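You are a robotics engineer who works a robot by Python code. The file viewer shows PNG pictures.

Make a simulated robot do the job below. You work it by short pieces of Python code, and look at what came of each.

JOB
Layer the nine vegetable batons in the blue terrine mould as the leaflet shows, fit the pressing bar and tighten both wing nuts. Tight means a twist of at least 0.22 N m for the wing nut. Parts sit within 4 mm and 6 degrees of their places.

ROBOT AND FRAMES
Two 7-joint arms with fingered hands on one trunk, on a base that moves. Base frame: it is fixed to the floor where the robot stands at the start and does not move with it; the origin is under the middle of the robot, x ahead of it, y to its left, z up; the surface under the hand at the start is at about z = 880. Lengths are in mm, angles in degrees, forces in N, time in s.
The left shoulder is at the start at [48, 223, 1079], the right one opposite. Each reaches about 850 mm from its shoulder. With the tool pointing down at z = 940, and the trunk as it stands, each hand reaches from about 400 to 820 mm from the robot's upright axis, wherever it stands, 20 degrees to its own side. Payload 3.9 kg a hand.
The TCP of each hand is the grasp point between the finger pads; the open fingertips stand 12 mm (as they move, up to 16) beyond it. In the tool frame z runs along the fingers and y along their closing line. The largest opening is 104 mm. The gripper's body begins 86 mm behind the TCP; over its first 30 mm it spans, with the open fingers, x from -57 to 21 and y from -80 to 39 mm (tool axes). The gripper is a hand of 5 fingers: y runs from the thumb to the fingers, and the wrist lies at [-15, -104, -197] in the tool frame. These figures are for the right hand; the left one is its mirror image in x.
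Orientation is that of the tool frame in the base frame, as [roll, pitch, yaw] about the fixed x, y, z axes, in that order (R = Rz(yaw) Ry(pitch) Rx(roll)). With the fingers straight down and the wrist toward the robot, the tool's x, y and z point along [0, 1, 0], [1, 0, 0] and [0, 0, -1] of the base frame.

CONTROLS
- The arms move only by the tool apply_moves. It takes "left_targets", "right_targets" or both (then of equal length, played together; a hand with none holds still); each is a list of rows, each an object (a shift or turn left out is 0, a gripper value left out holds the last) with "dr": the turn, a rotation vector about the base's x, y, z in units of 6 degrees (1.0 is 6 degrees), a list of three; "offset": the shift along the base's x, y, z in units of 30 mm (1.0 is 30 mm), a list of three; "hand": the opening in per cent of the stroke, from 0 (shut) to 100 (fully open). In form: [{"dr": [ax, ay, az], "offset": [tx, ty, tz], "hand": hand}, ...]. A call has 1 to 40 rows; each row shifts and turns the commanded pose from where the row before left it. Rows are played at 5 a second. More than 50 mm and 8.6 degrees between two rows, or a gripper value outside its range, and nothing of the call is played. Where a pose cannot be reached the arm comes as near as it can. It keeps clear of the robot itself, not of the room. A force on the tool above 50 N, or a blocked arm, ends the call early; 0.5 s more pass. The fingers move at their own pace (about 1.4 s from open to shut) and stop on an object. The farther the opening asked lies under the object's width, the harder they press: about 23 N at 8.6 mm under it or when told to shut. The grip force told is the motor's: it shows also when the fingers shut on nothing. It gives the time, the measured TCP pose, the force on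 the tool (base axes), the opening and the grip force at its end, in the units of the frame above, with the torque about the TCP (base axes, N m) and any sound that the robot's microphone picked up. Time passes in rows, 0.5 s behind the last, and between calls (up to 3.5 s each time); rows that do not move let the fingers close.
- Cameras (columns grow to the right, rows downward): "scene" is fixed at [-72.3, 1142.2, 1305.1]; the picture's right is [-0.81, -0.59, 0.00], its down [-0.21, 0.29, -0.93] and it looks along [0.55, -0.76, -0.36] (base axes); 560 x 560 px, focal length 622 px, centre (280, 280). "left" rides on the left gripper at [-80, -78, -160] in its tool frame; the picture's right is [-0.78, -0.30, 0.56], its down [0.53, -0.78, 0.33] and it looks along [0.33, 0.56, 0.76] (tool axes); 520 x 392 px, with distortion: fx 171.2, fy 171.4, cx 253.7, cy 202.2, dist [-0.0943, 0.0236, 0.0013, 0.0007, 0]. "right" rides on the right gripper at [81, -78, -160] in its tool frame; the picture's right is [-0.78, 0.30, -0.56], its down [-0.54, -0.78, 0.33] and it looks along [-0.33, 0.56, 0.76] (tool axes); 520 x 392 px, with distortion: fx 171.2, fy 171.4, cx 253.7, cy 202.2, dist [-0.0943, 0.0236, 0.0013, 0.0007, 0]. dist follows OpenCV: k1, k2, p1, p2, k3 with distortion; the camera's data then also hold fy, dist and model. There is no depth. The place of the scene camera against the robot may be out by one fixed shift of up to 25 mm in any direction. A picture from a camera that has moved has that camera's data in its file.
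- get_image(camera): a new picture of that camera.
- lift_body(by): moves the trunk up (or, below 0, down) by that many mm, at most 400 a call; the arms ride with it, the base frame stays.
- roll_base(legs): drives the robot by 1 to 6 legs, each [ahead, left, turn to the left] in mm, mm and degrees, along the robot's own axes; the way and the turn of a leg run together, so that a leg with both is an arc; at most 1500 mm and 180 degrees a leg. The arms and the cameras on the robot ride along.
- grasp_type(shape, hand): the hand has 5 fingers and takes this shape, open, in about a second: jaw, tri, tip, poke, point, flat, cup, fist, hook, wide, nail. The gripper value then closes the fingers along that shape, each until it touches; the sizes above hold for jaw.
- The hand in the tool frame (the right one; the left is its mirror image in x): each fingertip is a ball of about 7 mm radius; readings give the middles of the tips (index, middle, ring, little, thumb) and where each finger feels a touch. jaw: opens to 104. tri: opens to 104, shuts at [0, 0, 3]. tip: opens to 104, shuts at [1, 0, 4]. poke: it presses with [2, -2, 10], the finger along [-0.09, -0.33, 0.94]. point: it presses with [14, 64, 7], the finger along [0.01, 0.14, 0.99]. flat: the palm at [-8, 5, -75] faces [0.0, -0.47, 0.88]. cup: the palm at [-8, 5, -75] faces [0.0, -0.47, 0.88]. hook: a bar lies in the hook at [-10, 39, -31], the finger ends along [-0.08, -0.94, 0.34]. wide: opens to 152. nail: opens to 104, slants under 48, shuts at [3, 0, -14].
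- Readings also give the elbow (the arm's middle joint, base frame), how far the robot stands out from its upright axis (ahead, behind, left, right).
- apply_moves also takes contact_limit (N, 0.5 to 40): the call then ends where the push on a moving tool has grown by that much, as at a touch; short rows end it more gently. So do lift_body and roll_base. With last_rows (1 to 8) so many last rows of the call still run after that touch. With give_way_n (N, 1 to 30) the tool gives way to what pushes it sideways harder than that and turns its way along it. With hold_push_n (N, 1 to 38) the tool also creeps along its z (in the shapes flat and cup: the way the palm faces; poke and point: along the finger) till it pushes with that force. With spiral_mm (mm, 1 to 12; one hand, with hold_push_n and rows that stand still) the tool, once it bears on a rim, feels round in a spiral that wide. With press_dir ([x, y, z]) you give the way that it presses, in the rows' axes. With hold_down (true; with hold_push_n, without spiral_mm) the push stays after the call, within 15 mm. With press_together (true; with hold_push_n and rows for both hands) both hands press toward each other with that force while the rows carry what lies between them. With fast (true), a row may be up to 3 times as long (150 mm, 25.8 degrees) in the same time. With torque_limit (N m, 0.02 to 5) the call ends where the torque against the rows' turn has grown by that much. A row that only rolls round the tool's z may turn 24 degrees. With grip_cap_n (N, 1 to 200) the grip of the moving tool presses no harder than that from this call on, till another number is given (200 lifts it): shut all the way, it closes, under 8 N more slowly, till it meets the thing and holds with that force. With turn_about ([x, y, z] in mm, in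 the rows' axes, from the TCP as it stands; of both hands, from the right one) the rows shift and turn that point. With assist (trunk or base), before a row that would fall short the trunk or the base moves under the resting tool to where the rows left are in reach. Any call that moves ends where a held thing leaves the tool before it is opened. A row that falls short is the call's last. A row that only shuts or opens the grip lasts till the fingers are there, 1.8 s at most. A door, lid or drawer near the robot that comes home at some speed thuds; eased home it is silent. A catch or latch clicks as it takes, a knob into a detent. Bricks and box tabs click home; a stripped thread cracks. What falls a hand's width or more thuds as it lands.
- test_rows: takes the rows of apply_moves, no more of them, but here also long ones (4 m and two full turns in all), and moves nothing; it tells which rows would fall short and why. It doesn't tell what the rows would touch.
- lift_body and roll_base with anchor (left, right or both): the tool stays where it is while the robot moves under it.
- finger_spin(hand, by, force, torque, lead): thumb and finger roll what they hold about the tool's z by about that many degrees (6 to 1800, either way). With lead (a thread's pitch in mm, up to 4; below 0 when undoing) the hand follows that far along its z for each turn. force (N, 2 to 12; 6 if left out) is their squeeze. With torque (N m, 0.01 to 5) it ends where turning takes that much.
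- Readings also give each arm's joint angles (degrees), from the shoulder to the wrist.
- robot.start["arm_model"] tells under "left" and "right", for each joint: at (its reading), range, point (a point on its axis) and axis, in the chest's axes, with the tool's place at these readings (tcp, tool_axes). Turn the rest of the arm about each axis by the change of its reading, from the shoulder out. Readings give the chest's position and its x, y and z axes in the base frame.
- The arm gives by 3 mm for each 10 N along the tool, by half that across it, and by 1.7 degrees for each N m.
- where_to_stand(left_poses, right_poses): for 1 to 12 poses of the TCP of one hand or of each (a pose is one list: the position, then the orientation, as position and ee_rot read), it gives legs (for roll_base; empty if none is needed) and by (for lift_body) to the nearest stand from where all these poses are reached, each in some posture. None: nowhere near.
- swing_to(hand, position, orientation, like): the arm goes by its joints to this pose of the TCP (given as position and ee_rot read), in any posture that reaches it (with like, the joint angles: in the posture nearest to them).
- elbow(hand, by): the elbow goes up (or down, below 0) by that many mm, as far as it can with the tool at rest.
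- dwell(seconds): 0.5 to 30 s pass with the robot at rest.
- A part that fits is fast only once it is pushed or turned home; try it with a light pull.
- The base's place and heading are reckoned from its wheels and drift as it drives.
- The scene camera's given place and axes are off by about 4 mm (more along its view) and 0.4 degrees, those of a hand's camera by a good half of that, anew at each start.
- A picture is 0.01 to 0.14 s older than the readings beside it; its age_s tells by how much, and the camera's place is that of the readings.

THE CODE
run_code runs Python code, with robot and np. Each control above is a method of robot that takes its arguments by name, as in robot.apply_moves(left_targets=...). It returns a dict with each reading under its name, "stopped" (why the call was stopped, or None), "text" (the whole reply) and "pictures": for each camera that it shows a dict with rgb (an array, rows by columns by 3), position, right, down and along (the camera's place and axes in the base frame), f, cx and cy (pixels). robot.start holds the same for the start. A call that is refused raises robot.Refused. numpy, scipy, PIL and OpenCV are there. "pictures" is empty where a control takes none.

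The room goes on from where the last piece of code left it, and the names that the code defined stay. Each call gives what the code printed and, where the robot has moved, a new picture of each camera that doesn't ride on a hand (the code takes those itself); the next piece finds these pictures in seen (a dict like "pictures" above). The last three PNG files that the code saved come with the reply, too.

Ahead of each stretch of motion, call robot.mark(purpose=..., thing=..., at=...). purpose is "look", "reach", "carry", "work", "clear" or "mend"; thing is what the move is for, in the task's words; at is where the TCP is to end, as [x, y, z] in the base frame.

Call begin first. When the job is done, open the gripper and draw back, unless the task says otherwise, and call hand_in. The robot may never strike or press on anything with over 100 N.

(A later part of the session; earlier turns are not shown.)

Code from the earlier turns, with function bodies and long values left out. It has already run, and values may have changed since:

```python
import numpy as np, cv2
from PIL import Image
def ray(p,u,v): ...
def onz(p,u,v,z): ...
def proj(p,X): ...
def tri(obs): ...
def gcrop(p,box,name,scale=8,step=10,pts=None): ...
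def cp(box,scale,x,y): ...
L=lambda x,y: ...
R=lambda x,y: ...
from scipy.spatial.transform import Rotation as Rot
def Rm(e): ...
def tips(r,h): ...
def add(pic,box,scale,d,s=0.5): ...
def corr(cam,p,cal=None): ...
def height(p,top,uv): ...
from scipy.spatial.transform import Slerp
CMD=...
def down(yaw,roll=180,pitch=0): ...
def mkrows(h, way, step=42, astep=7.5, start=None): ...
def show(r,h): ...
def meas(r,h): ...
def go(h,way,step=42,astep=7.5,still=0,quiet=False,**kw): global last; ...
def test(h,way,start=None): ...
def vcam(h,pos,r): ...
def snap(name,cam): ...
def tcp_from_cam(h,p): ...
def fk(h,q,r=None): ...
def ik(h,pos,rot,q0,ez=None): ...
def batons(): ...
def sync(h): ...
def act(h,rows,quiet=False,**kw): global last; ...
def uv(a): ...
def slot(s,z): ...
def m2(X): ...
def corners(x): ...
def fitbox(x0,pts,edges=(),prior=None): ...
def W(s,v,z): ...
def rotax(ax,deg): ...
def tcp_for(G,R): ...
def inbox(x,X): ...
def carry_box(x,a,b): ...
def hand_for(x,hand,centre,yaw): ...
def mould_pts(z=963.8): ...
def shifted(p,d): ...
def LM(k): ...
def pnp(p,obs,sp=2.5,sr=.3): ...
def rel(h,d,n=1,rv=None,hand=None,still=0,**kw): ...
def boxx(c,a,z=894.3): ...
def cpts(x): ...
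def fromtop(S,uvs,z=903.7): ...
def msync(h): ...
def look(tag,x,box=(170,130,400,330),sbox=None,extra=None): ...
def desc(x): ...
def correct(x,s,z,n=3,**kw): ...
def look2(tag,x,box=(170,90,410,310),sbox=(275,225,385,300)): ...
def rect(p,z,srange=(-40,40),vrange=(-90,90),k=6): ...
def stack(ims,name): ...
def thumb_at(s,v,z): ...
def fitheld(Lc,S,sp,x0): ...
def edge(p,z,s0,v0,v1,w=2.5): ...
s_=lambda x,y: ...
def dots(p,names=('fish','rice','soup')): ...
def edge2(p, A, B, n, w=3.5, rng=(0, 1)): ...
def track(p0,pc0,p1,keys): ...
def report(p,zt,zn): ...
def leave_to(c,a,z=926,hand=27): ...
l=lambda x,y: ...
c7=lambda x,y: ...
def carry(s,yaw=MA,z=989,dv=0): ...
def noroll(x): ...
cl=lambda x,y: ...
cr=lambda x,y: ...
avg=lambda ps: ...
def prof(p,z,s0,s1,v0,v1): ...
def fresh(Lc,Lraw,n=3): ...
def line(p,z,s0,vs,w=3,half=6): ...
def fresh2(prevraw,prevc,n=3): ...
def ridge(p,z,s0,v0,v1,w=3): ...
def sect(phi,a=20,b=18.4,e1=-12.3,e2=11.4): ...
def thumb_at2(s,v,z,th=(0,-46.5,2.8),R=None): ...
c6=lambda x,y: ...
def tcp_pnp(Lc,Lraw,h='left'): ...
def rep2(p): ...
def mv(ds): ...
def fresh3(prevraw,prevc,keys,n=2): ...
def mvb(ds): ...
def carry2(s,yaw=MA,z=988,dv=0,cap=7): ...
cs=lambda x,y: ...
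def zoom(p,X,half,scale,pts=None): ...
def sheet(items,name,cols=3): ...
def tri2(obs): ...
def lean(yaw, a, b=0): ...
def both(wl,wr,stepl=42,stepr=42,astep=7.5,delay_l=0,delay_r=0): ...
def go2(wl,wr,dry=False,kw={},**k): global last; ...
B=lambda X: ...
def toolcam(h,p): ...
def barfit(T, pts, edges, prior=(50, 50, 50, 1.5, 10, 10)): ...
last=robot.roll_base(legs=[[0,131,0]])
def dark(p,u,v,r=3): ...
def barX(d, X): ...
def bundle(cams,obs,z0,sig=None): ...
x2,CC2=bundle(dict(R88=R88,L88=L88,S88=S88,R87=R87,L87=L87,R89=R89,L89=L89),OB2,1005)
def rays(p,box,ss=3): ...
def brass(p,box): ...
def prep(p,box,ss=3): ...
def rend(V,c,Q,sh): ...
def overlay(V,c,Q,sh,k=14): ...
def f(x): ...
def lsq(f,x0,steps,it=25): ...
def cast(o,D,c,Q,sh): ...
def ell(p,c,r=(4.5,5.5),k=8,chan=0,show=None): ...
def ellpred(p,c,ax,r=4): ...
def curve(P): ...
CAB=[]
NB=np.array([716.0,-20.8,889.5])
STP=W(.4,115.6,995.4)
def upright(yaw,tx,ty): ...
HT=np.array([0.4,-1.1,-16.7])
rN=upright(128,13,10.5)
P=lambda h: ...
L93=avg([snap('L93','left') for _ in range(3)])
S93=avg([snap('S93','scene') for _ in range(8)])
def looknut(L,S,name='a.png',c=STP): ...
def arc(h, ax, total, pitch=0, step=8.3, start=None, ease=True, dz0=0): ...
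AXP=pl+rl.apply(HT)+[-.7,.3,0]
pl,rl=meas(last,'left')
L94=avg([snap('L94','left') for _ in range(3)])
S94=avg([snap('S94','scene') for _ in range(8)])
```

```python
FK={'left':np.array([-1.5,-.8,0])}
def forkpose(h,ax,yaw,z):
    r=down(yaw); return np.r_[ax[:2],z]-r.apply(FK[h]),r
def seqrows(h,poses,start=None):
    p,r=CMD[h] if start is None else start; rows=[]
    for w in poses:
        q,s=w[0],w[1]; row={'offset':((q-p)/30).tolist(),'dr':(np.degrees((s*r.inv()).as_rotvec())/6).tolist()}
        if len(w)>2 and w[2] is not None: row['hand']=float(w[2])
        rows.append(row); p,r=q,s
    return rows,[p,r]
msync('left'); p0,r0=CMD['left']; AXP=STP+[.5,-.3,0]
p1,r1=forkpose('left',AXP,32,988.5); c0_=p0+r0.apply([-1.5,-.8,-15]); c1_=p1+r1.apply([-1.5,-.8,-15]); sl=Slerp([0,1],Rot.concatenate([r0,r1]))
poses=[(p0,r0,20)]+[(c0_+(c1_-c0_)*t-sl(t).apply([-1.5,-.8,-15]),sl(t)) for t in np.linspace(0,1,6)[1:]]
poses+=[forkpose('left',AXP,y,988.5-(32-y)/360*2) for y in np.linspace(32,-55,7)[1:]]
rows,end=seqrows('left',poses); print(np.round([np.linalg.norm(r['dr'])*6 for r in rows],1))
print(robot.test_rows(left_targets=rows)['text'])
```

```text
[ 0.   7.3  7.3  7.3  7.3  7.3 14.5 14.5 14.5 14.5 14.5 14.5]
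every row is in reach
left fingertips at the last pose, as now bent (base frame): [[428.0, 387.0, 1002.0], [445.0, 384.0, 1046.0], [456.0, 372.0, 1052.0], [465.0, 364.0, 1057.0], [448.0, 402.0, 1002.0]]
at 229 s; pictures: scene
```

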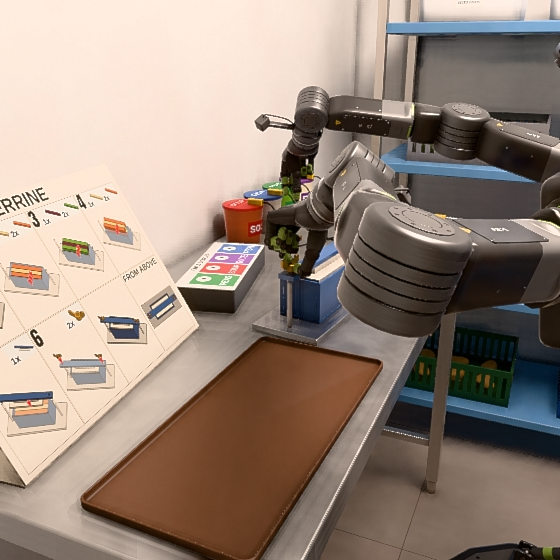

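```python
act('left',rows+[{'offset':[0,0,0]}]*2,torque_limit=0.18,contact_limit=12)
CMD['left']=end if last['stopped'] is None else meas(last,'left')
print(last['left_elbow'],[l for l in last['text'].split('\n') if 'sound' in l or 'hear' in l or 'mean' in l])
L95=avg([snap('L95','left') for _ in range(3)]); S95=avg([snap('S95','scene') for _ in range(8)])
looknut(L95,S95); Image.fromarray(L95['rgb']).resize((1040,784),Image.BICUBIC).save('l.png')
```

```text
t 232.9 stopped None
  left_position [437.4, 390.7, 988.4]
  left_ee_rot [179.9, -0.3, -55.1]
  left_force [0.4, 2.1, 0.1]
  left_mean force [-0.96, 2.4, 0.84]
  left_moment [-0.01, -0.03, 0.0]
  left_finger_gap 21.1
  left_gripper_force 0.0
  left_shape nail
  left_fingertips [[-2.0, 18.0, -14.3], [9.5, -4.0, -47.9], [25.6, -6.9, -56.2], [36.3, -7.8, -61.8], [-3.4, -19.1, -15.0]]
  left_touch [None, None, None, None, [2.6, -15.3, -14.9]]
  left_joint angles [118.9, 48.4, -104.8, 82.9, 139.3, -105.5, -105.9]
  left joints allow a turn about the tool's z of [70.0, -280.0]
[266.0, 588.5, 1166.1] ['left_mean force: [-0.96, 2.4, 0.84]', 'right_mean force: [0.12, -0.09, -0.12]']
at 233 s; pictures: scene, a.png, l.png
```

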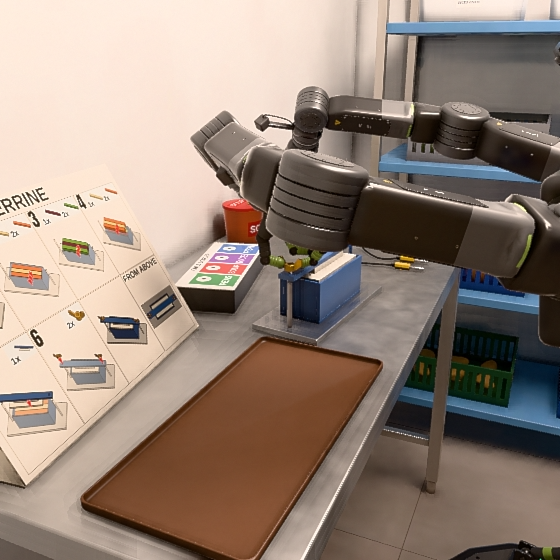

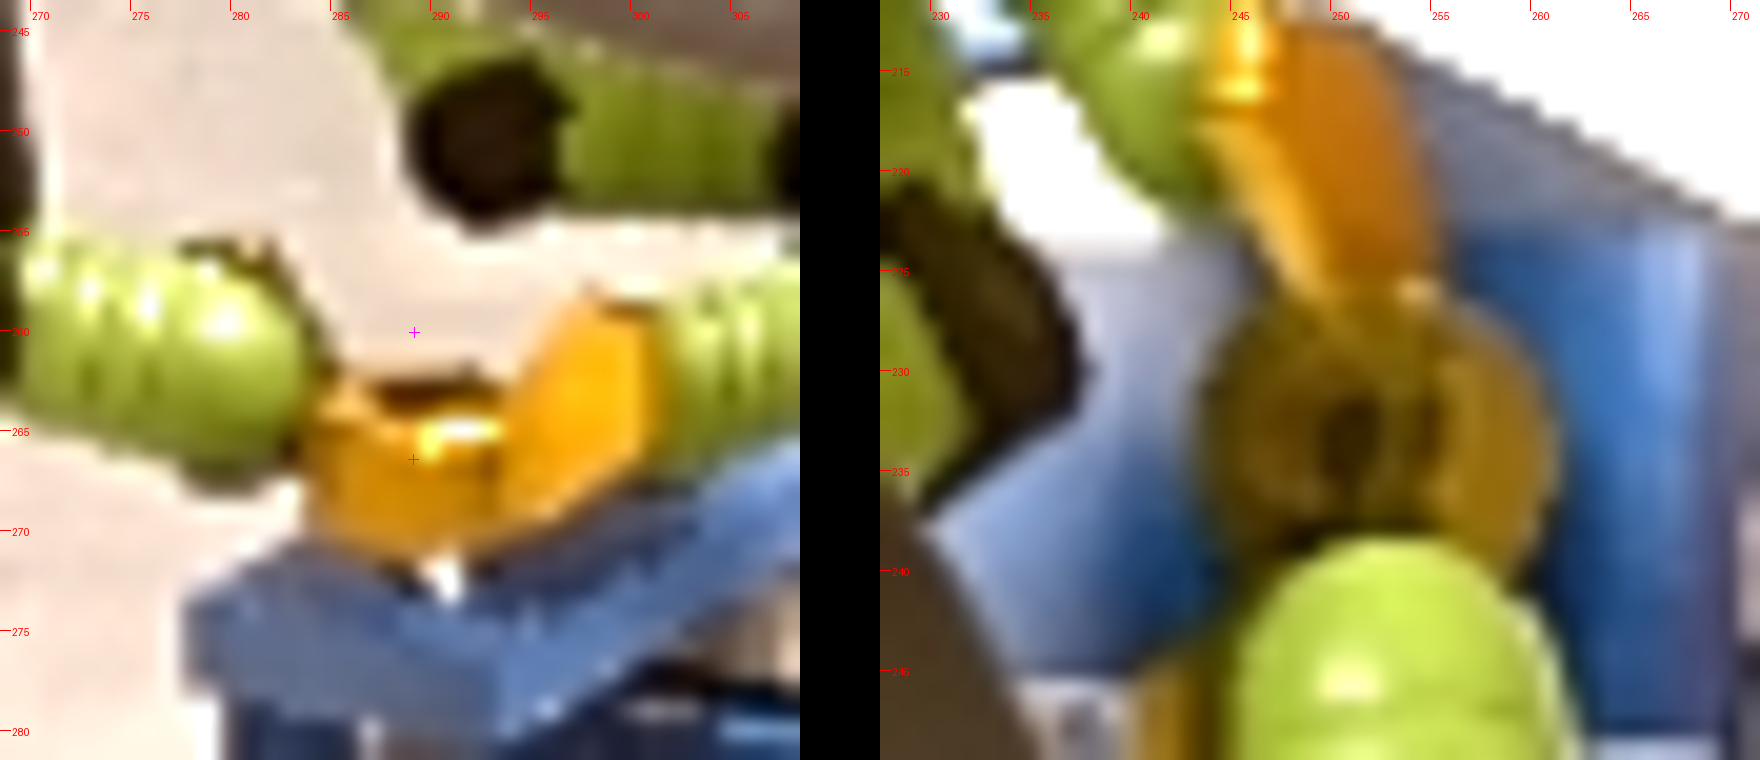

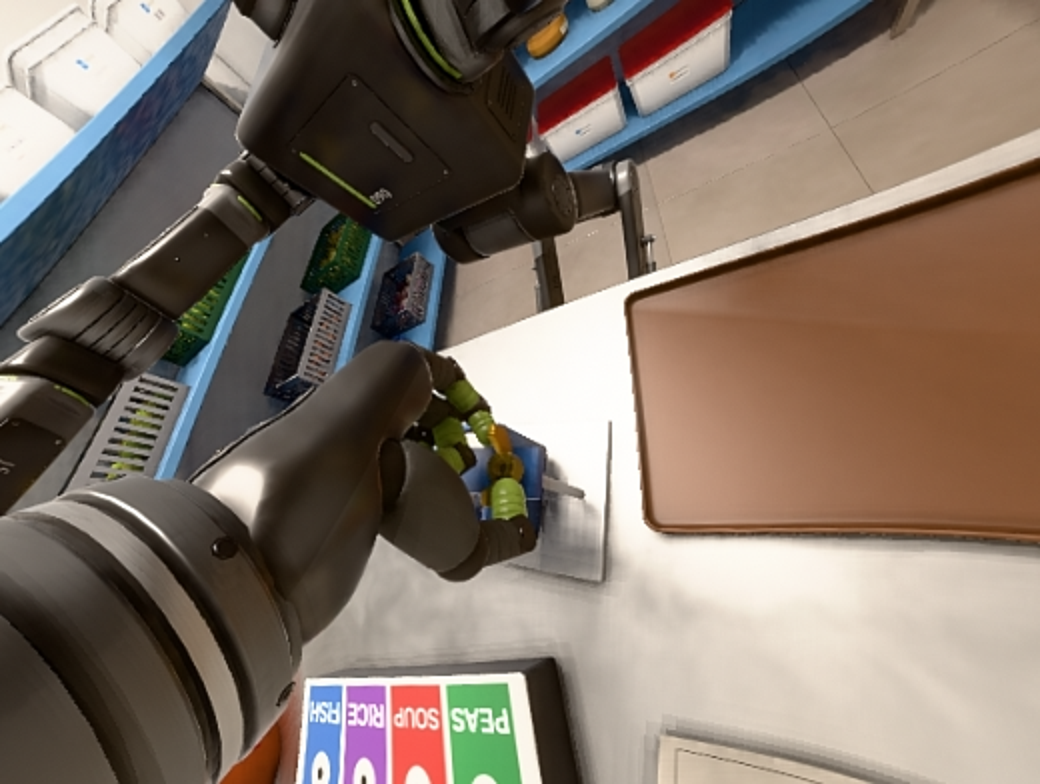

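```python
AX={'left':lambda y: STP+np.array([.4,np.interp(y,[-55,30,130],[2.5,0,0]),0])}
def back(h,y0,y1,z,hop=22,hand=None,quiet=True):
    n=int(np.ceil((y1-y0)/23.5)); ys=np.r_[np.linspace(y0,y1-4,n+1)[1:],y1]
    hz=np.interp(ys,[y0,y0+25,y0+90,y1-30,y1-4,y1],[0,3,hop,hop,hop*.45,0])
    rows,end=seqrows(h,[forkpose(h,AX[h](y),y,z+d)+(hand,) for y,d in zip(ys,hz)])
    act(h,rows,quiet=quiet); CMD[h]=end if last['stopped'] is None else meas(last,h)
    print('back',last['stopped'],last[h+'_position'],last[h+'_ee_rot'],last[h+'_force'],last.get(h+'_touch'),last['time'])
def fwd(h,y0,y1,z,pitch,step=19,still=0,**kw):
    n=int(np.ceil((y0-y1)/step)); ys=np.linspace(y0,y1,n+1)[1:]
    rows,end=seqrows(h,[forkpose(h,AX[h](y),y,z-(y0-y)/360*pitch) for y in ys])
    act(h,rows+[{'offset':[0,0,0]}]*still,quiet=True,**kw); CMD[h]=end if last['stopped'] is None else meas(last,h)
    print('fwd',last['stopped'],last[h+'_position'],last[h+'_ee_rot'],'F',last[h+'_force'],'M',last[h+'_moment'],last.get(h+'_touch'),last['time'],[l for l in last['text'].split('\n') if 'sound' in l or 'hear' in l])
back('left',-55,152,987.3)
if last['stopped'] is None and np.linalg.norm(last['left_force'])<3:
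    S96=avg([snap('S96','scene') for _ in range(8)]); L96=avg([snap('L96','left') for _ in range(3)]); looknut(L96,S96,'b.png')
    fwd('left',152,-55,987.3,1.7,torque_limit=0.15)
L97=avg([snap('L97','left') for _ in range(3)]); S97=avg([snap('S97','scene') for _ in range(8)])
looknut(L97,S97)
```

```text
Traceback (most recent call last):
  File "code173", line 13, in <module>
    back('left',-55,152,987.3)
    ~~~~^^^^^^^^^^^^^^^^^^^^^^
  File "code173", line 6, in back
    act(h,rows,quiet=quiet); CMD[h]=end if last['stopped'] is None else meas(last,h)
    ~~~^^^^^^^^^^^^^^^^^^^^
  File "code16", line 7, in act
    last=robot.apply_moves(**{h+'_targets':rows},**kw)
Refused: row 1 steps farther than a row can; nothing moved
at 233 s; pictures: scene
```

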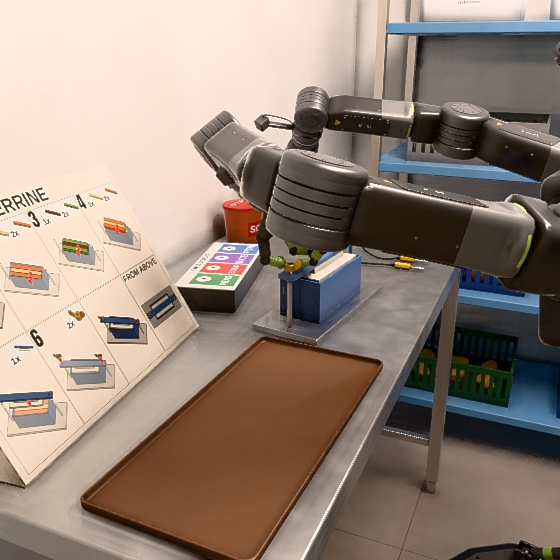

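```python
def back(h,y0,y1,z,hop=22,hand=None):
    n=int(np.ceil((y1-y0-16)/23.9)); pe=forkpose(h,AX[h](y1),y1,z); up=pe[0]+[0,0,hop]
    poses=[((CMD[h][0]+pe[0])/2+[0,0,hop],down(y0+8),hand)]; up=poses[0][0]
    poses+=[(up,down(y)) for y in np.linspace(y0+8,y1-8,n+1)[1:]]+[pe]
    rows,end=seqrows(h,poses); act(h,rows,quiet=True); CMD[h]=end if last['stopped'] is None else meas(last,h)
    print('back',last['stopped'],last[h+'_position'],last[h+'_ee_rot'],last[h+'_force'],last.get(h+'_touch'),last['time'])
back('left',-55,152,987.3)
S96=avg([snap('S96','scene') for _ in range(8)]); L96=avg([snap('L96','left') for _ in range(3)]); looknut(L96,S96,'b.png')
if last['stopped'] is None and np.linalg.norm(last['left_force'])<3:
    fwd('left',152,-55,987.3,1.7,torque_limit=0.15)
    L97=avg([snap('L97','left') for _ in range(3)]); S97=avg([snap('S97','scene') for _ in range(8)])
    looknut(L97,S97)
```

```text
back None [439.1, 396.0, 985.4] [179.9, 0.2, 152.4] [-0.6, 0.3, 0.2] [None, None, None, None, [-1.3, -11.1, -14.3]] 235.5
fwd None [438.0, 393.2, 984.6] [179.9, -0.3, -54.7] F [1.6, -1.5, 1.0] M [0.01, 0.05, 0.08] [[-7.0, 15.5, -14.2], None, None, None, None] 238.1 []
at 238 s; pictures: scene, b.png, a.png
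```

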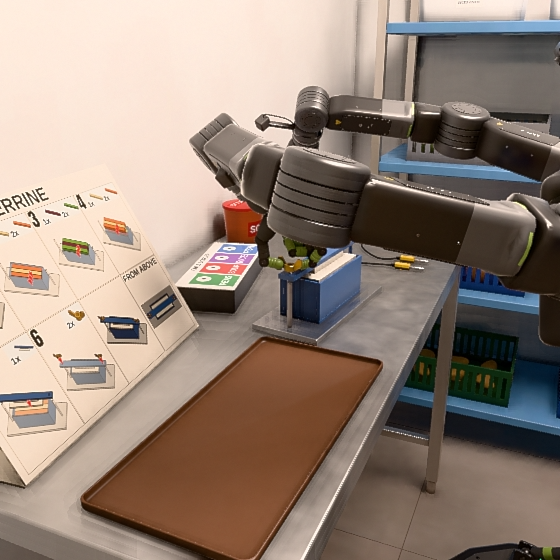

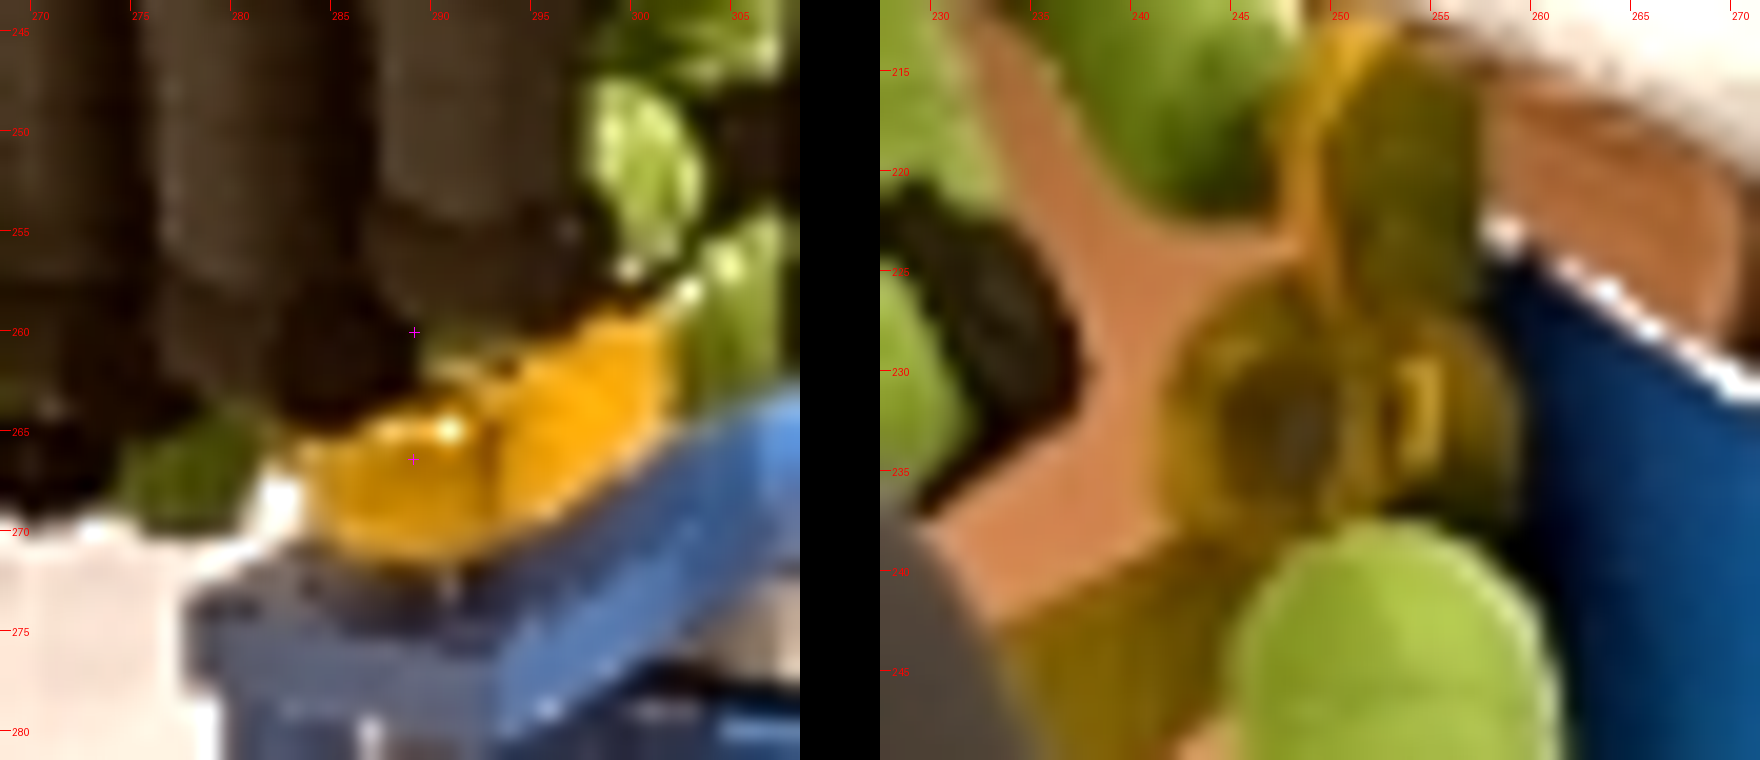

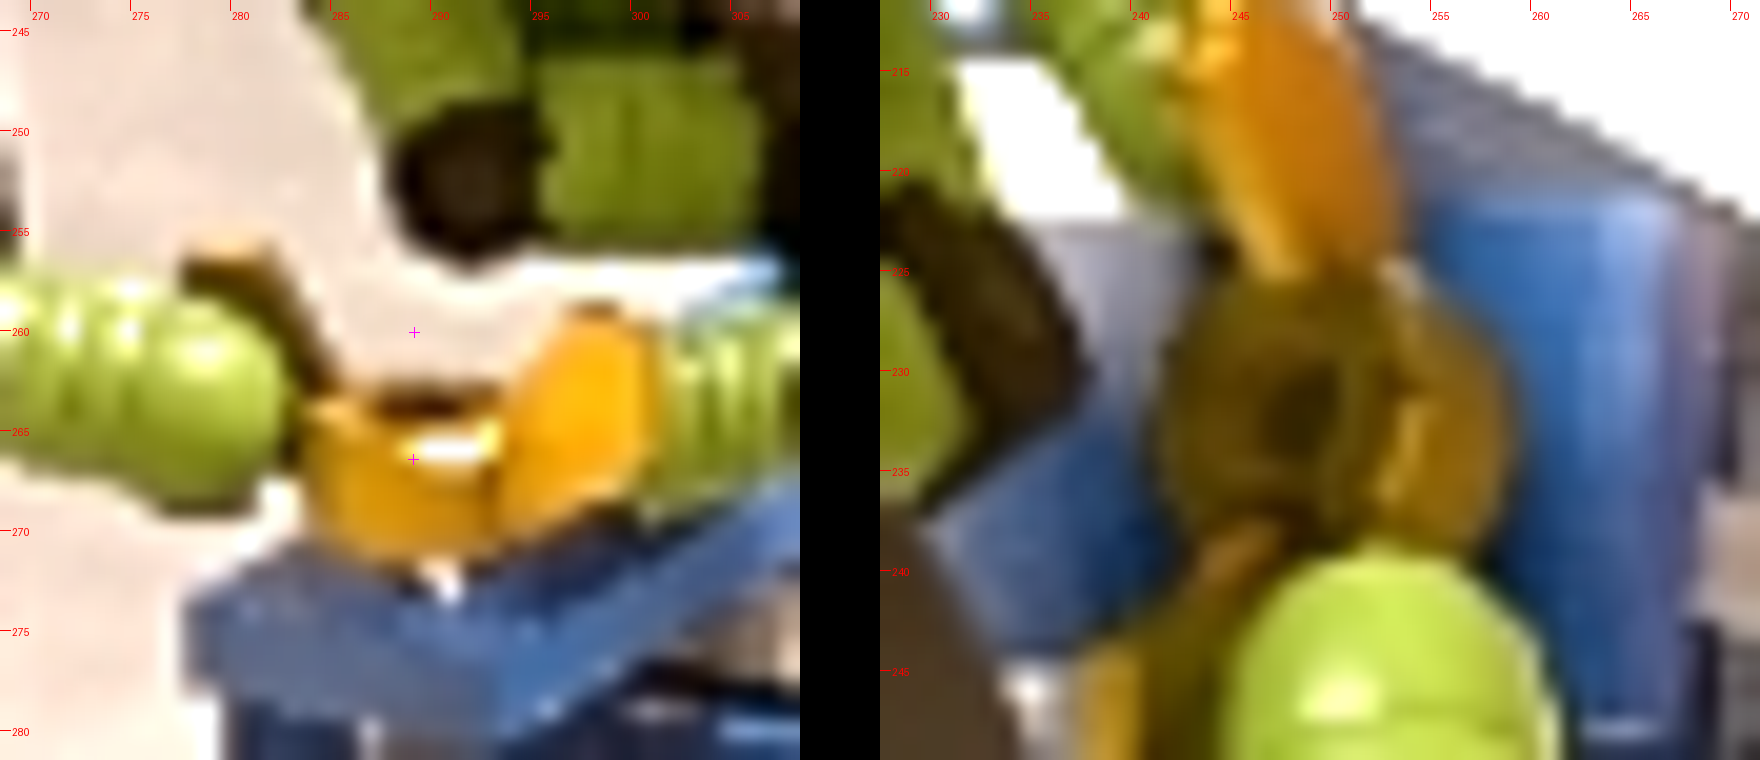

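```python
def vshift(A,B,box):
    a=A['rgb'].astype(np.float32); b=B['rgb'].astype(np.float32); f=lambda im:im[...,0]-im[...,2]
    w,h=box[2]-box[0],box[3]-box[1]; c=((box[0]+box[2]-1)/2,(box[1]+box[3]-1)/2); T=cv2.getRectSubPix(f(a),(w,h),c)
    ds=np.arange(-1,4,.05); e=[((cv2.getRectSubPix(f(b),(w,h),(c[0],c[1]+d))-T)**2).sum() for d in ds]; return ds[int(np.argmin(e))]
def bottom(S,u0=286,u1=289):
    a=S['rgb'][264:280,u0:u1+1].astype(float).mean(1); y=(a[:,0]-a[:,2])/(a[:,0]+a[:,2]+10); top=np.median(y[3:6]); return 267.5+np.clip(y[4:12]/top,0,1).sum()
print('px',vshift(S95,S97,(284,262,297,274)),bottom(S95),bottom(S97))
AX['left']=lambda y: STP+np.array([.2,np.interp(y,[-55,30,130],[1.3,0,0]),0])
HIST=[S95,S97]
for k in range(2):
    back('left',-55,150,987.5)
    if last['stopped'] or np.linalg.norm(last['left_force'])>3.5: break
    fwd('left',150,-55,987.5,0,step=20.5,torque_limit=0.15)
    S=avg([snap('S98','scene') for _ in range(8)]); HIST.append(S); print('px',vshift(S95,S,(284,262,297,274)),bottom(S))
    if last['stopped']: break
L98=avg([snap('L98','left') for _ in range(3)]); looknut(L98,S)
```

```text
px 0.3500000000000012 270.92439662279253 271.18006727644126
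back None [437.4, 394.2, 988.2] [-179.9, 0.2, 150.2] [0.7, 0.1, 0.9] None 240.7
fwd None [438.6, 392.1, 987.2] [179.7, -0.3, -54.9] F [-0.6, 0.7, -1.1] M [-0.01, 0.0, 0.05] [[-8.7, 15.0, -13.9], None, None, None, [3.5, -15.0, -14.5]] 243.2 []
px 0.5000000000000013 271.3817098395438
back None [439.2, 392.7, 986.6] [179.9, 0.1, 150.1] [-0.4, 0.5, 0.2] None 245.8
fwd None [439.8, 392.4, 987.1] [179.8, -0.4, -54.9] F [0.1, 0.0, 0.0] M [-0.02, -0.02, 0.03] [[-7.4, 14.0, -13.7], None, None, None, [3.1, -15.1, -14.8]] 248.2 []
px 0.7000000000000015 271.5537338589379
at 248 s; pictures: scene, a.png
```

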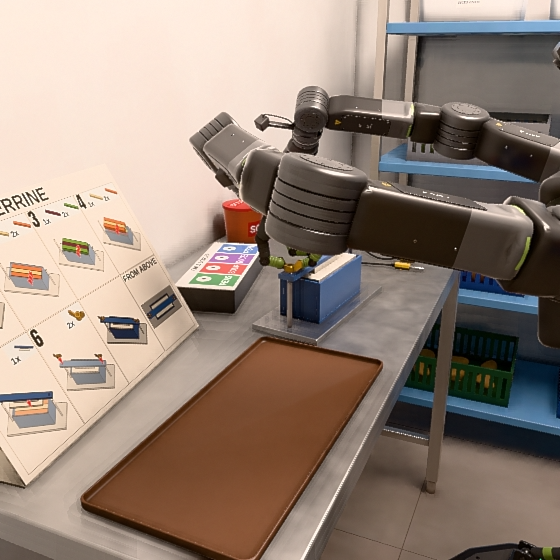

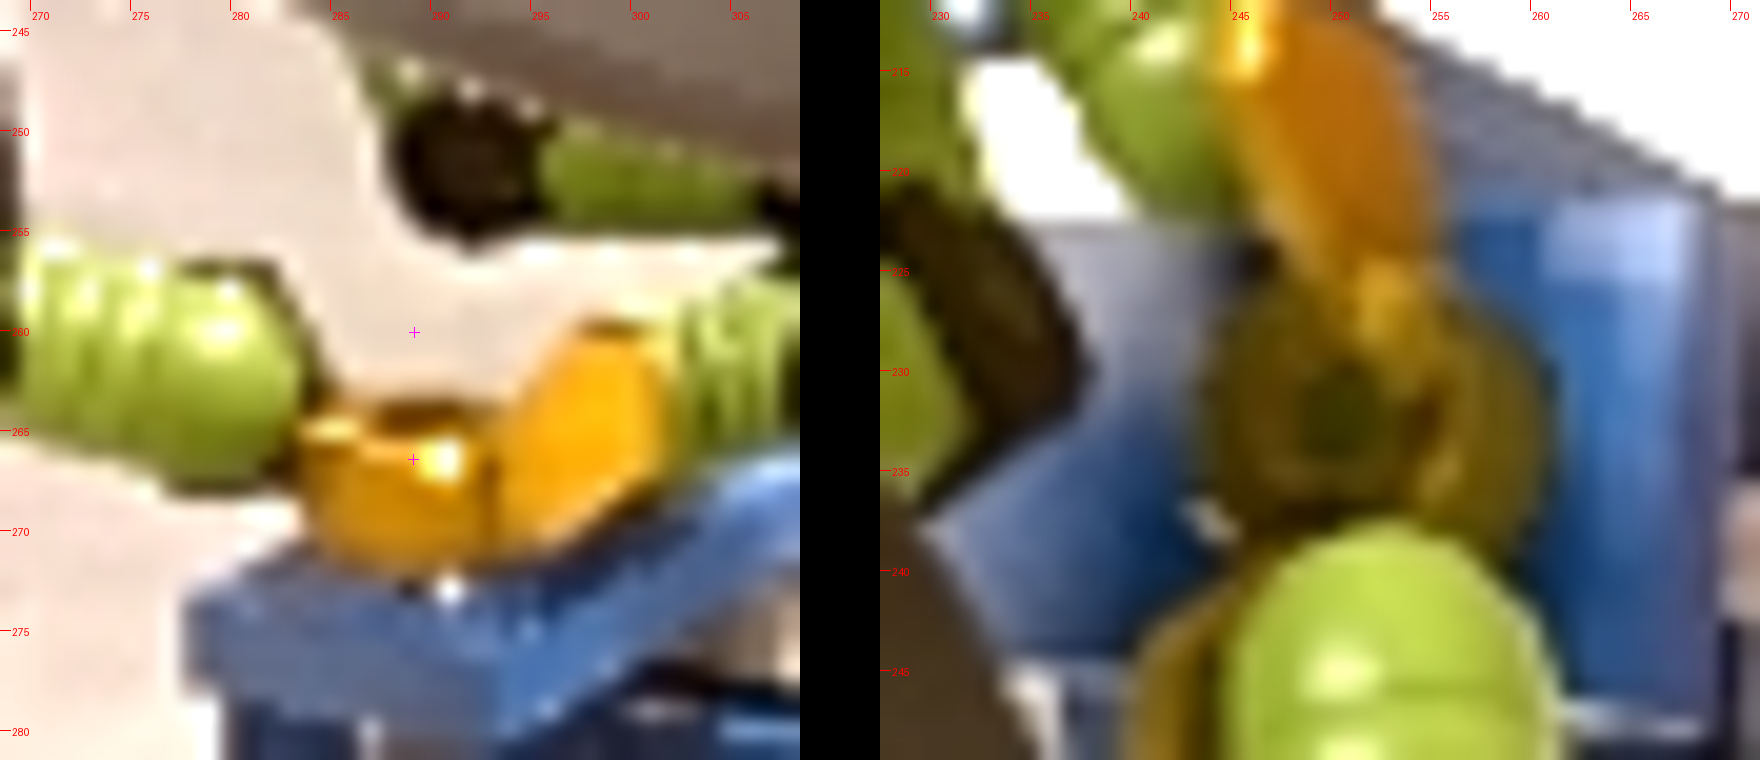

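```python
YS={'left':60.0}; TH=np.array([0,-32.5,2.6]); RC=18.0
def thumbpose(h,ax,az,z,r=RC):
    R_=down(YS[h]); return np.r_[ax[0]+r*np.cos(np.radians(az)),ax[1]+r*np.sin(np.radians(az)),z]-R_.apply(TH),R_
p0,r0=CMD['left']; pt,rt=thumbpose('left',STP,66,1004.3)
poses=[(p0+[0,0,24],down(-47))]+[(p0+[0,0,24],down(y)) for y in np.linspace(-47,45,5)[1:]]+[((p0+pt)/2*[1,1,0]+[0,0,1026],down(52.5)),(np.r_[pt[:2],1032],rt)]
rows,end=seqrows('left',poses); act('left',rows,quiet=True); print(last['stopped'],last['left_position'])
last=robot.grasp_type(shape='tip',hand='left'); print(last['stopped'],last['left_fingertips'])
msync('left'); rows,end=seqrows('left',[(pt+[0,0,22],rt,49),(pt+[0,0,17],rt),(pt+[0,0,11],rt),(pt+[0,0,5],rt),(pt,rt)])
act('left',rows,contact_limit=4); CMD['left']=end if last['stopped'] is None else meas(last,'left')
T=tips(last,'left'); print('thumb off stud',T[4]-STP,'want',pt+rt.apply(TH)-STP)
L99=avg([snap('L99','left') for _ in range(3)]); S99=avg([snap('S99','scene') for _ in range(8)])
gcrop(L99,(215,190,315,290),'a.png',scale=9,step=10,pts=[STP+[0,0,4]]); gcrop(S99,(255,225,325,295),'b.png',scale=12,step=10)
Image.fromarray(L99['rgb']).resize((1040,784),Image.BICUBIC).save('l.png')
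```

```text
None [472.8, 390.2, 1032.5]
None [[0.2, 55.1, 3.1], [9.5, -4.0, -47.9], [24.5, -6.7, -55.3], [36.3, -7.8, -61.8], [-0.8, -58.0, 1.9]]
t 252.7 stopped None
  left_position [473.8, 394.5, 1006.4]
  left_ee_rot [179.8, -0.1, 60.1]
  left_force [-0.9, 0.2, 0.2]
  left_moment [0.0, -0.01, 0.0]
  left_finger_gap 51.3
  left_gripper_force 0.0
  left_shape tip
  left_fingertips [[-0.1, 31.4, 4.0], [9.5, -4.0, -47.9], [24.5, -6.7, -55.3], [36.3, -7.8, -61.8], [0.3, -34.2, 3.2]]
  left_joint angles [140.8, 68.0, -118.4, 114.5, 99.2, -59.2, 15.9]
  left joints allow a turn about the tool's z of [170.0, -170.0]
thumb off stud [ 7.2 19.7  7.7] want [ 7.3 16.4  8.9]
at 253 s; pictures: scene, a.png, b.png, l.png
```

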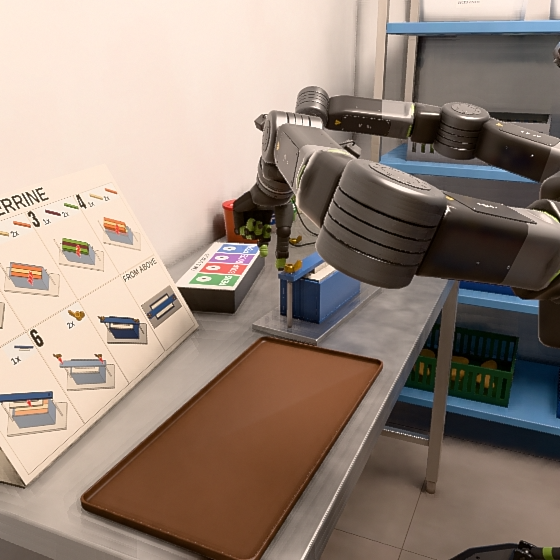

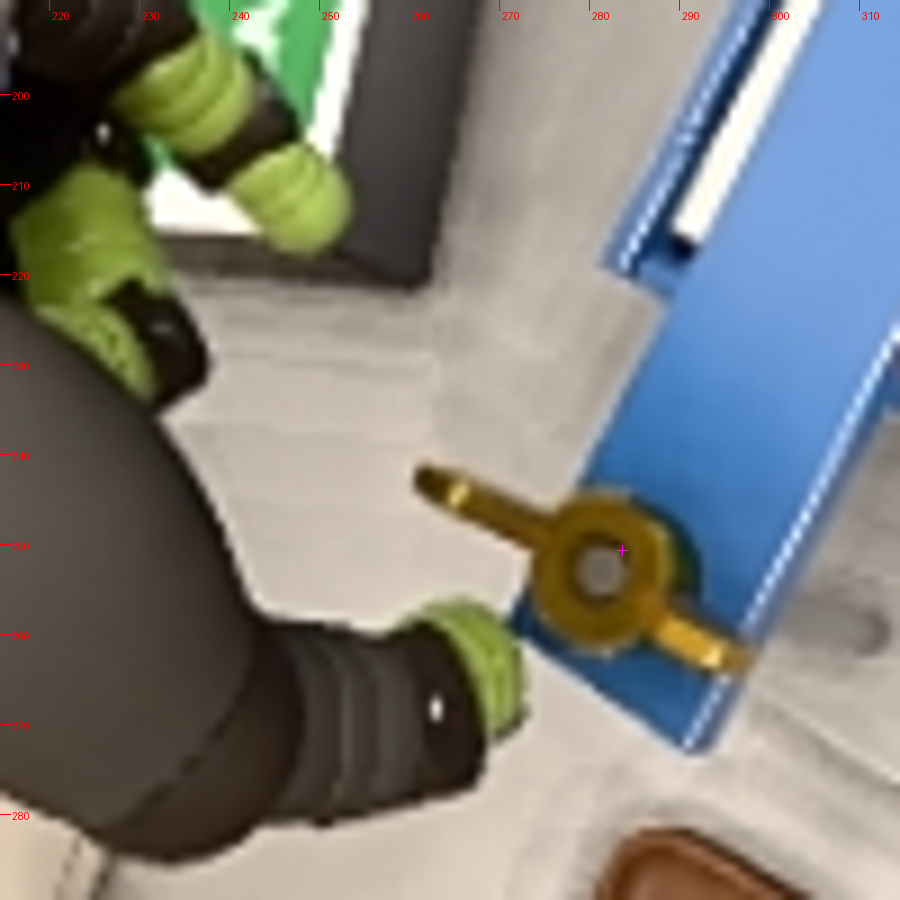

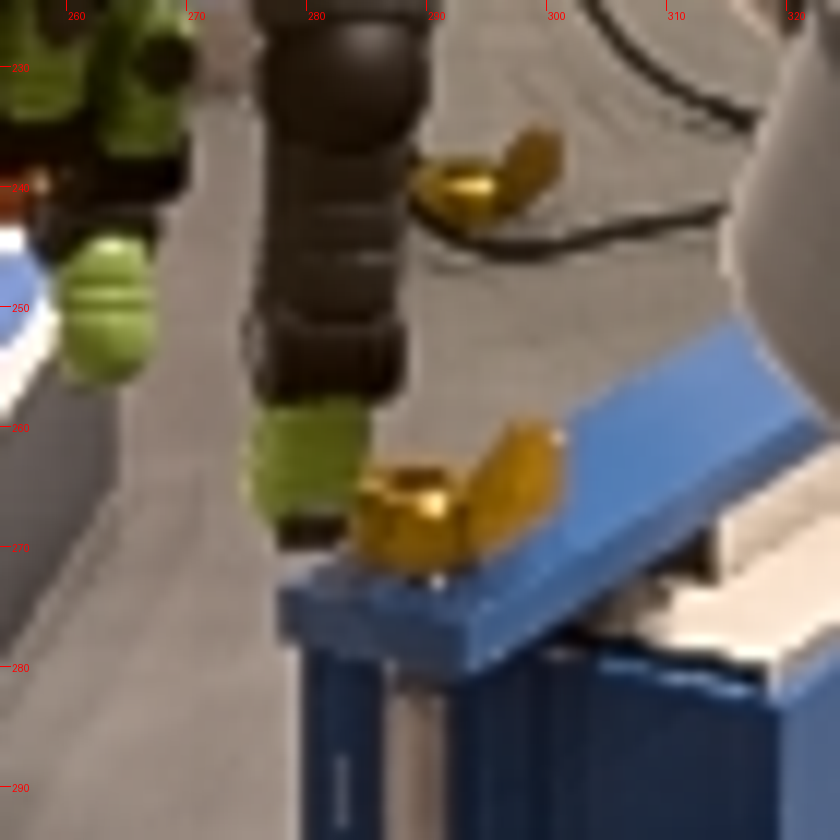

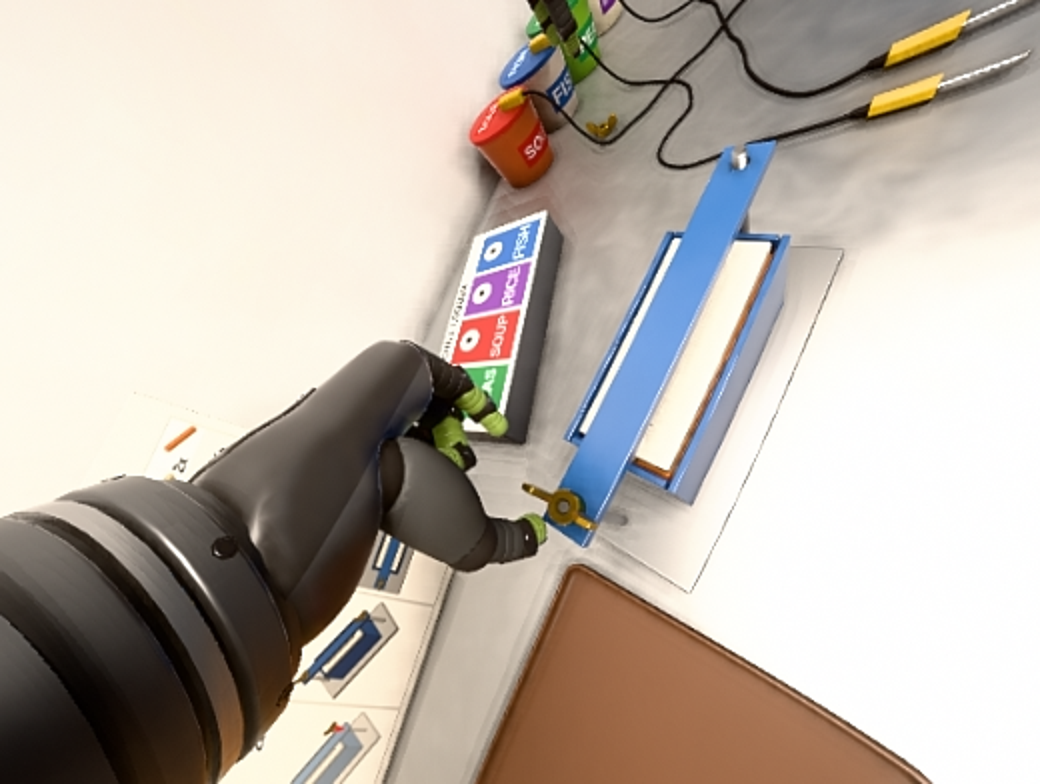

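```python
Sc=CC2['S88']
Hh,r1_=tri2([(L99,(281.2,252.8)),(Sc,(289.3,264.3))]); Tt,r2_=tri2([(L99,(264.8,264.5)),(Sc,(280.5,263.2))]); print(Hh-STP,r1_,Tt-STP,r2_,'thumb-hub',Tt-Hh)
Lc=pnp(L99,[((.4,115.6,999.0),(281.2,252.8)),('soup',dark(L99,240.5,146.5,2)),('fish',dark(L99,246,125,2))][:1])
Tt,r2_=tri2([(Lc,(264.8,264.5)),(Sc,(280.5,263.2))]); print(Tt-STP,r2_)
w1=onz(Lc,260.5,242,1006); w2=onz(Lc,298.5,263.8,1006); print(w1-STP,w2-STP,np.degrees(np.arctan2(*(w1-w2)[1::-1])))
```

```text
[-0.2  2.7  5.2] [ 0.7  0.1 -1.  -0.5] [ 4.6 21.  11.9] [ 1.1  0.2 -1.5 -0.9] thumb-hub [ 4.8 18.3  6.7]
pnp [-1.  -2.7 -0.8] [-0.1  0.  -0. ] res [ 0.1 -0.1]
[ 4.8 18.5 10.3] [ 0.5  0.1 -0.7 -0.4]
[23.5  3.4 10.6] [-23.   -3.   10.6] 7.905443599126647
at 253 s; pictures: none, as the robot has not moved
```

```python
def circle(h,off,az0,az1,r=18,pitch=1.2,step=30,dz0=0):
    n=int(np.ceil((az0-az1)/step)); p=np.r_[off[:2],0]; rows=[]
    for a in np.linspace(az0,az1,n+1)[1:]:
        q=np.array([r*np.cos(np.radians(a)),r*np.sin(np.radians(a)),dz0-(az0-a)/360*pitch]); rows.append({'offset':((q-p)/30).tolist()}); p=q
    return rows
C0=np.array(last['left_position'])-[5,18.4,0]   # TCP reading at which the thumb would stand on the axis
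act('left',circle('left',np.array([5,18.4]),75,-675,r=18.3,dz0=-1.0),contact_limit=7)
d=np.array(last['left_position'])-C0; print('thumb at',d,np.degrees(np.arctan2(d[1],d[0])),[l for l in last['text'].split('\n') if 'sound' in l or 'hear' in l])
L100=avg([snap('L100','left') for _ in range(3)]); S100=avg([snap('S100','scene') for _ in range(8)])
gcrop(L100,(215,190,315,290),'a.png',scale=9,step=10); gcrop(S100,(265,245,315,290),'b.png',scale=18,step=5)
Image.fromarray(L100['rgb']).resize((1040,784),Image.BICUBIC).save('l.png'); print(vshift(S99,S100,(284,262,297,274)),bottom(S99),bottom(S100))
```

```text
t 262.7 stopped None
  left_position [482.6, 389.4, 1000.1]
  left_ee_rot [179.8, -0.1, 60.1]
  left_force [-1.4, 2.3, 0.1]
  left_moment [0.0, 0.01, -0.06]
  left_finger_gap 51.0
  left_gripper_force 0.1
  left_shape tip
  left_fingertips [[-0.1, 31.4, 4.0], [9.5, -4.0, -47.9], [24.5, -6.7, -55.3], [36.3, -7.8, -61.8], [1.8, -33.4, 3.3]]
  left_touch [None, None, None, None, [-2.9, -28.8, 2.5]]
  left_joint angles [140.8, 66.0, -120.0, 113.5, 99.1, -57.2, 16.4]
  left joints allow a turn about the tool's z of [170.0, -170.0]
thumb at [13.8 13.3 -6.3] 43.94300222321499 []
1.1500000000000021 271.4853224623103 273.0230814814815
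at 263 s; pictures: scene, a.png, b.png, l.png
```

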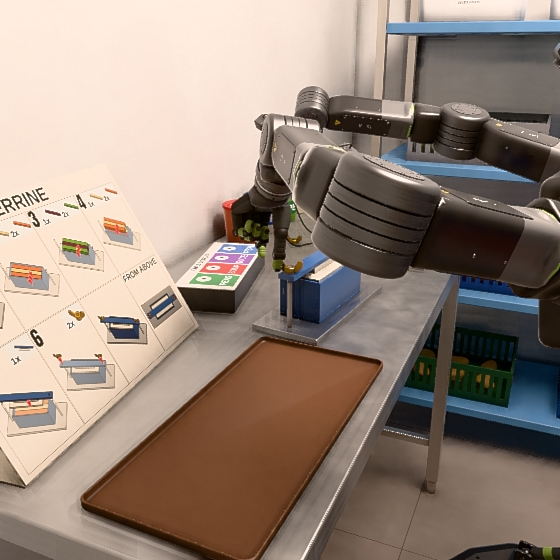

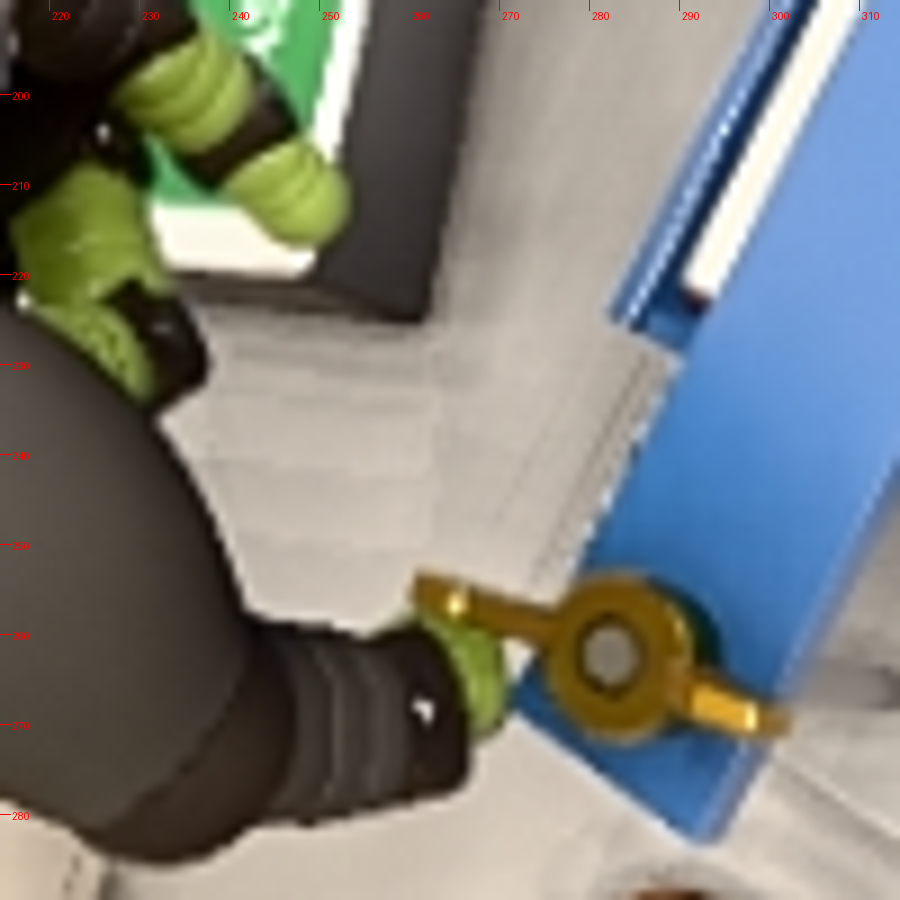

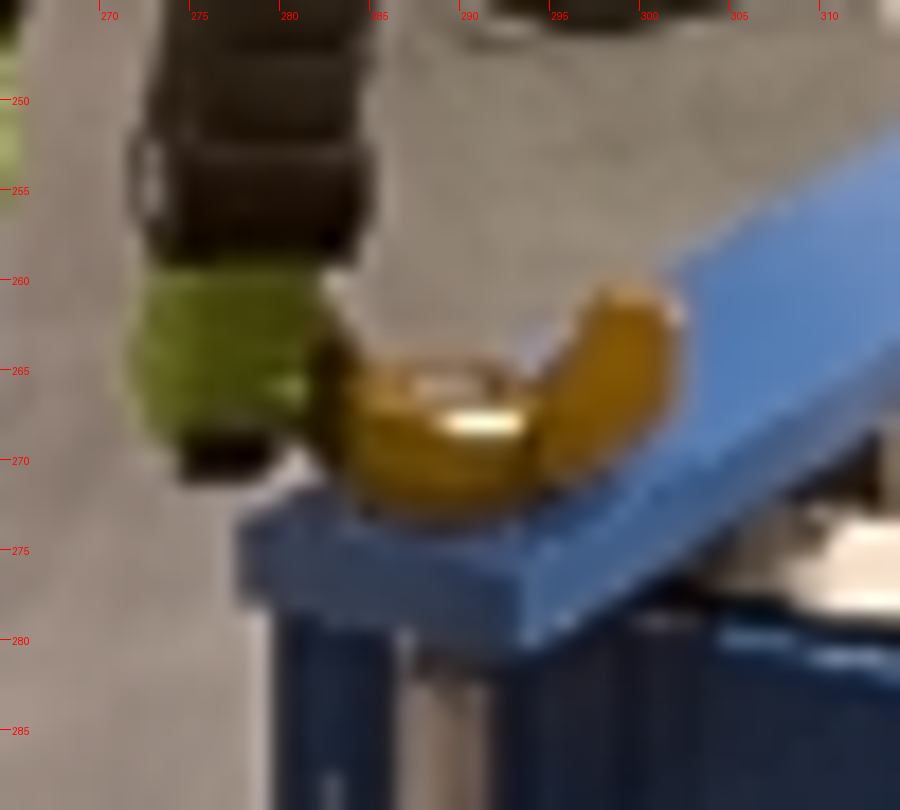

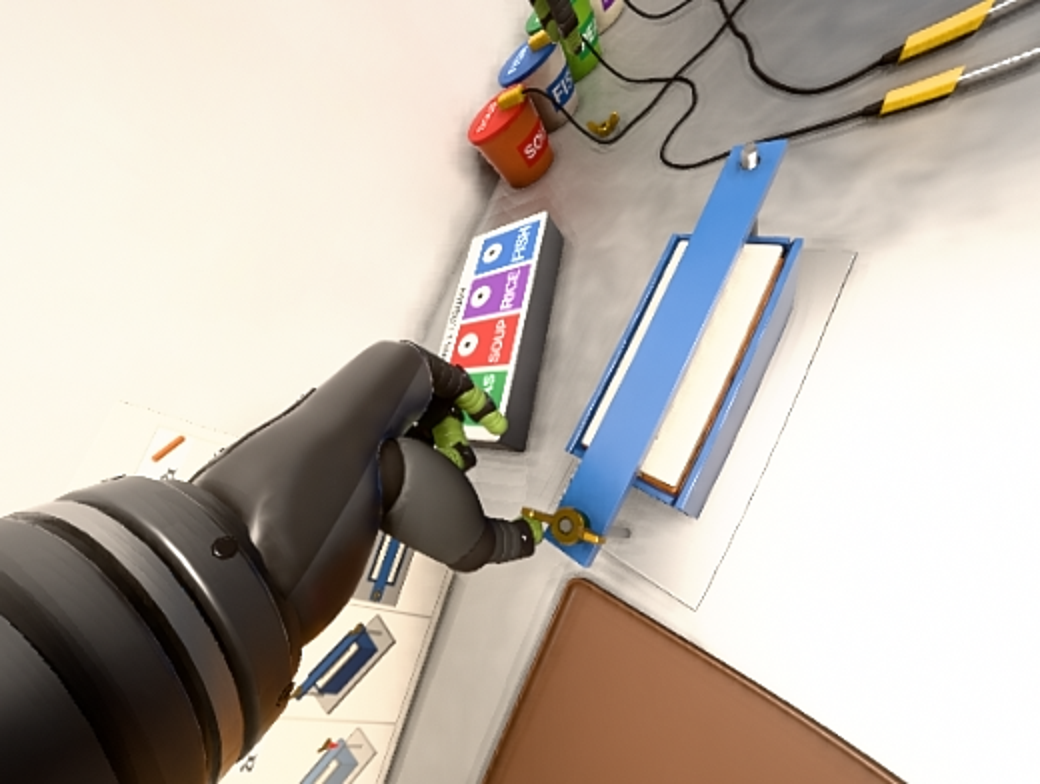

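```python
R101=avg([snap('R101','right') for _ in range(4)]); rb=(180,195,270,290)
gcrop(R101,rb,'a.png',scale=12,step=10,pts=[NB]+CAB[:10])
print(last['right_position'],last['right_ee_rot'],tcp_from_cam('right',R101)[0])
```

```text
[718.5, -17.6, 999.4] [-180.0, 0.0, 47.9] [718.2 -20.2 998.9]
at 263 s; pictures: a.png
```

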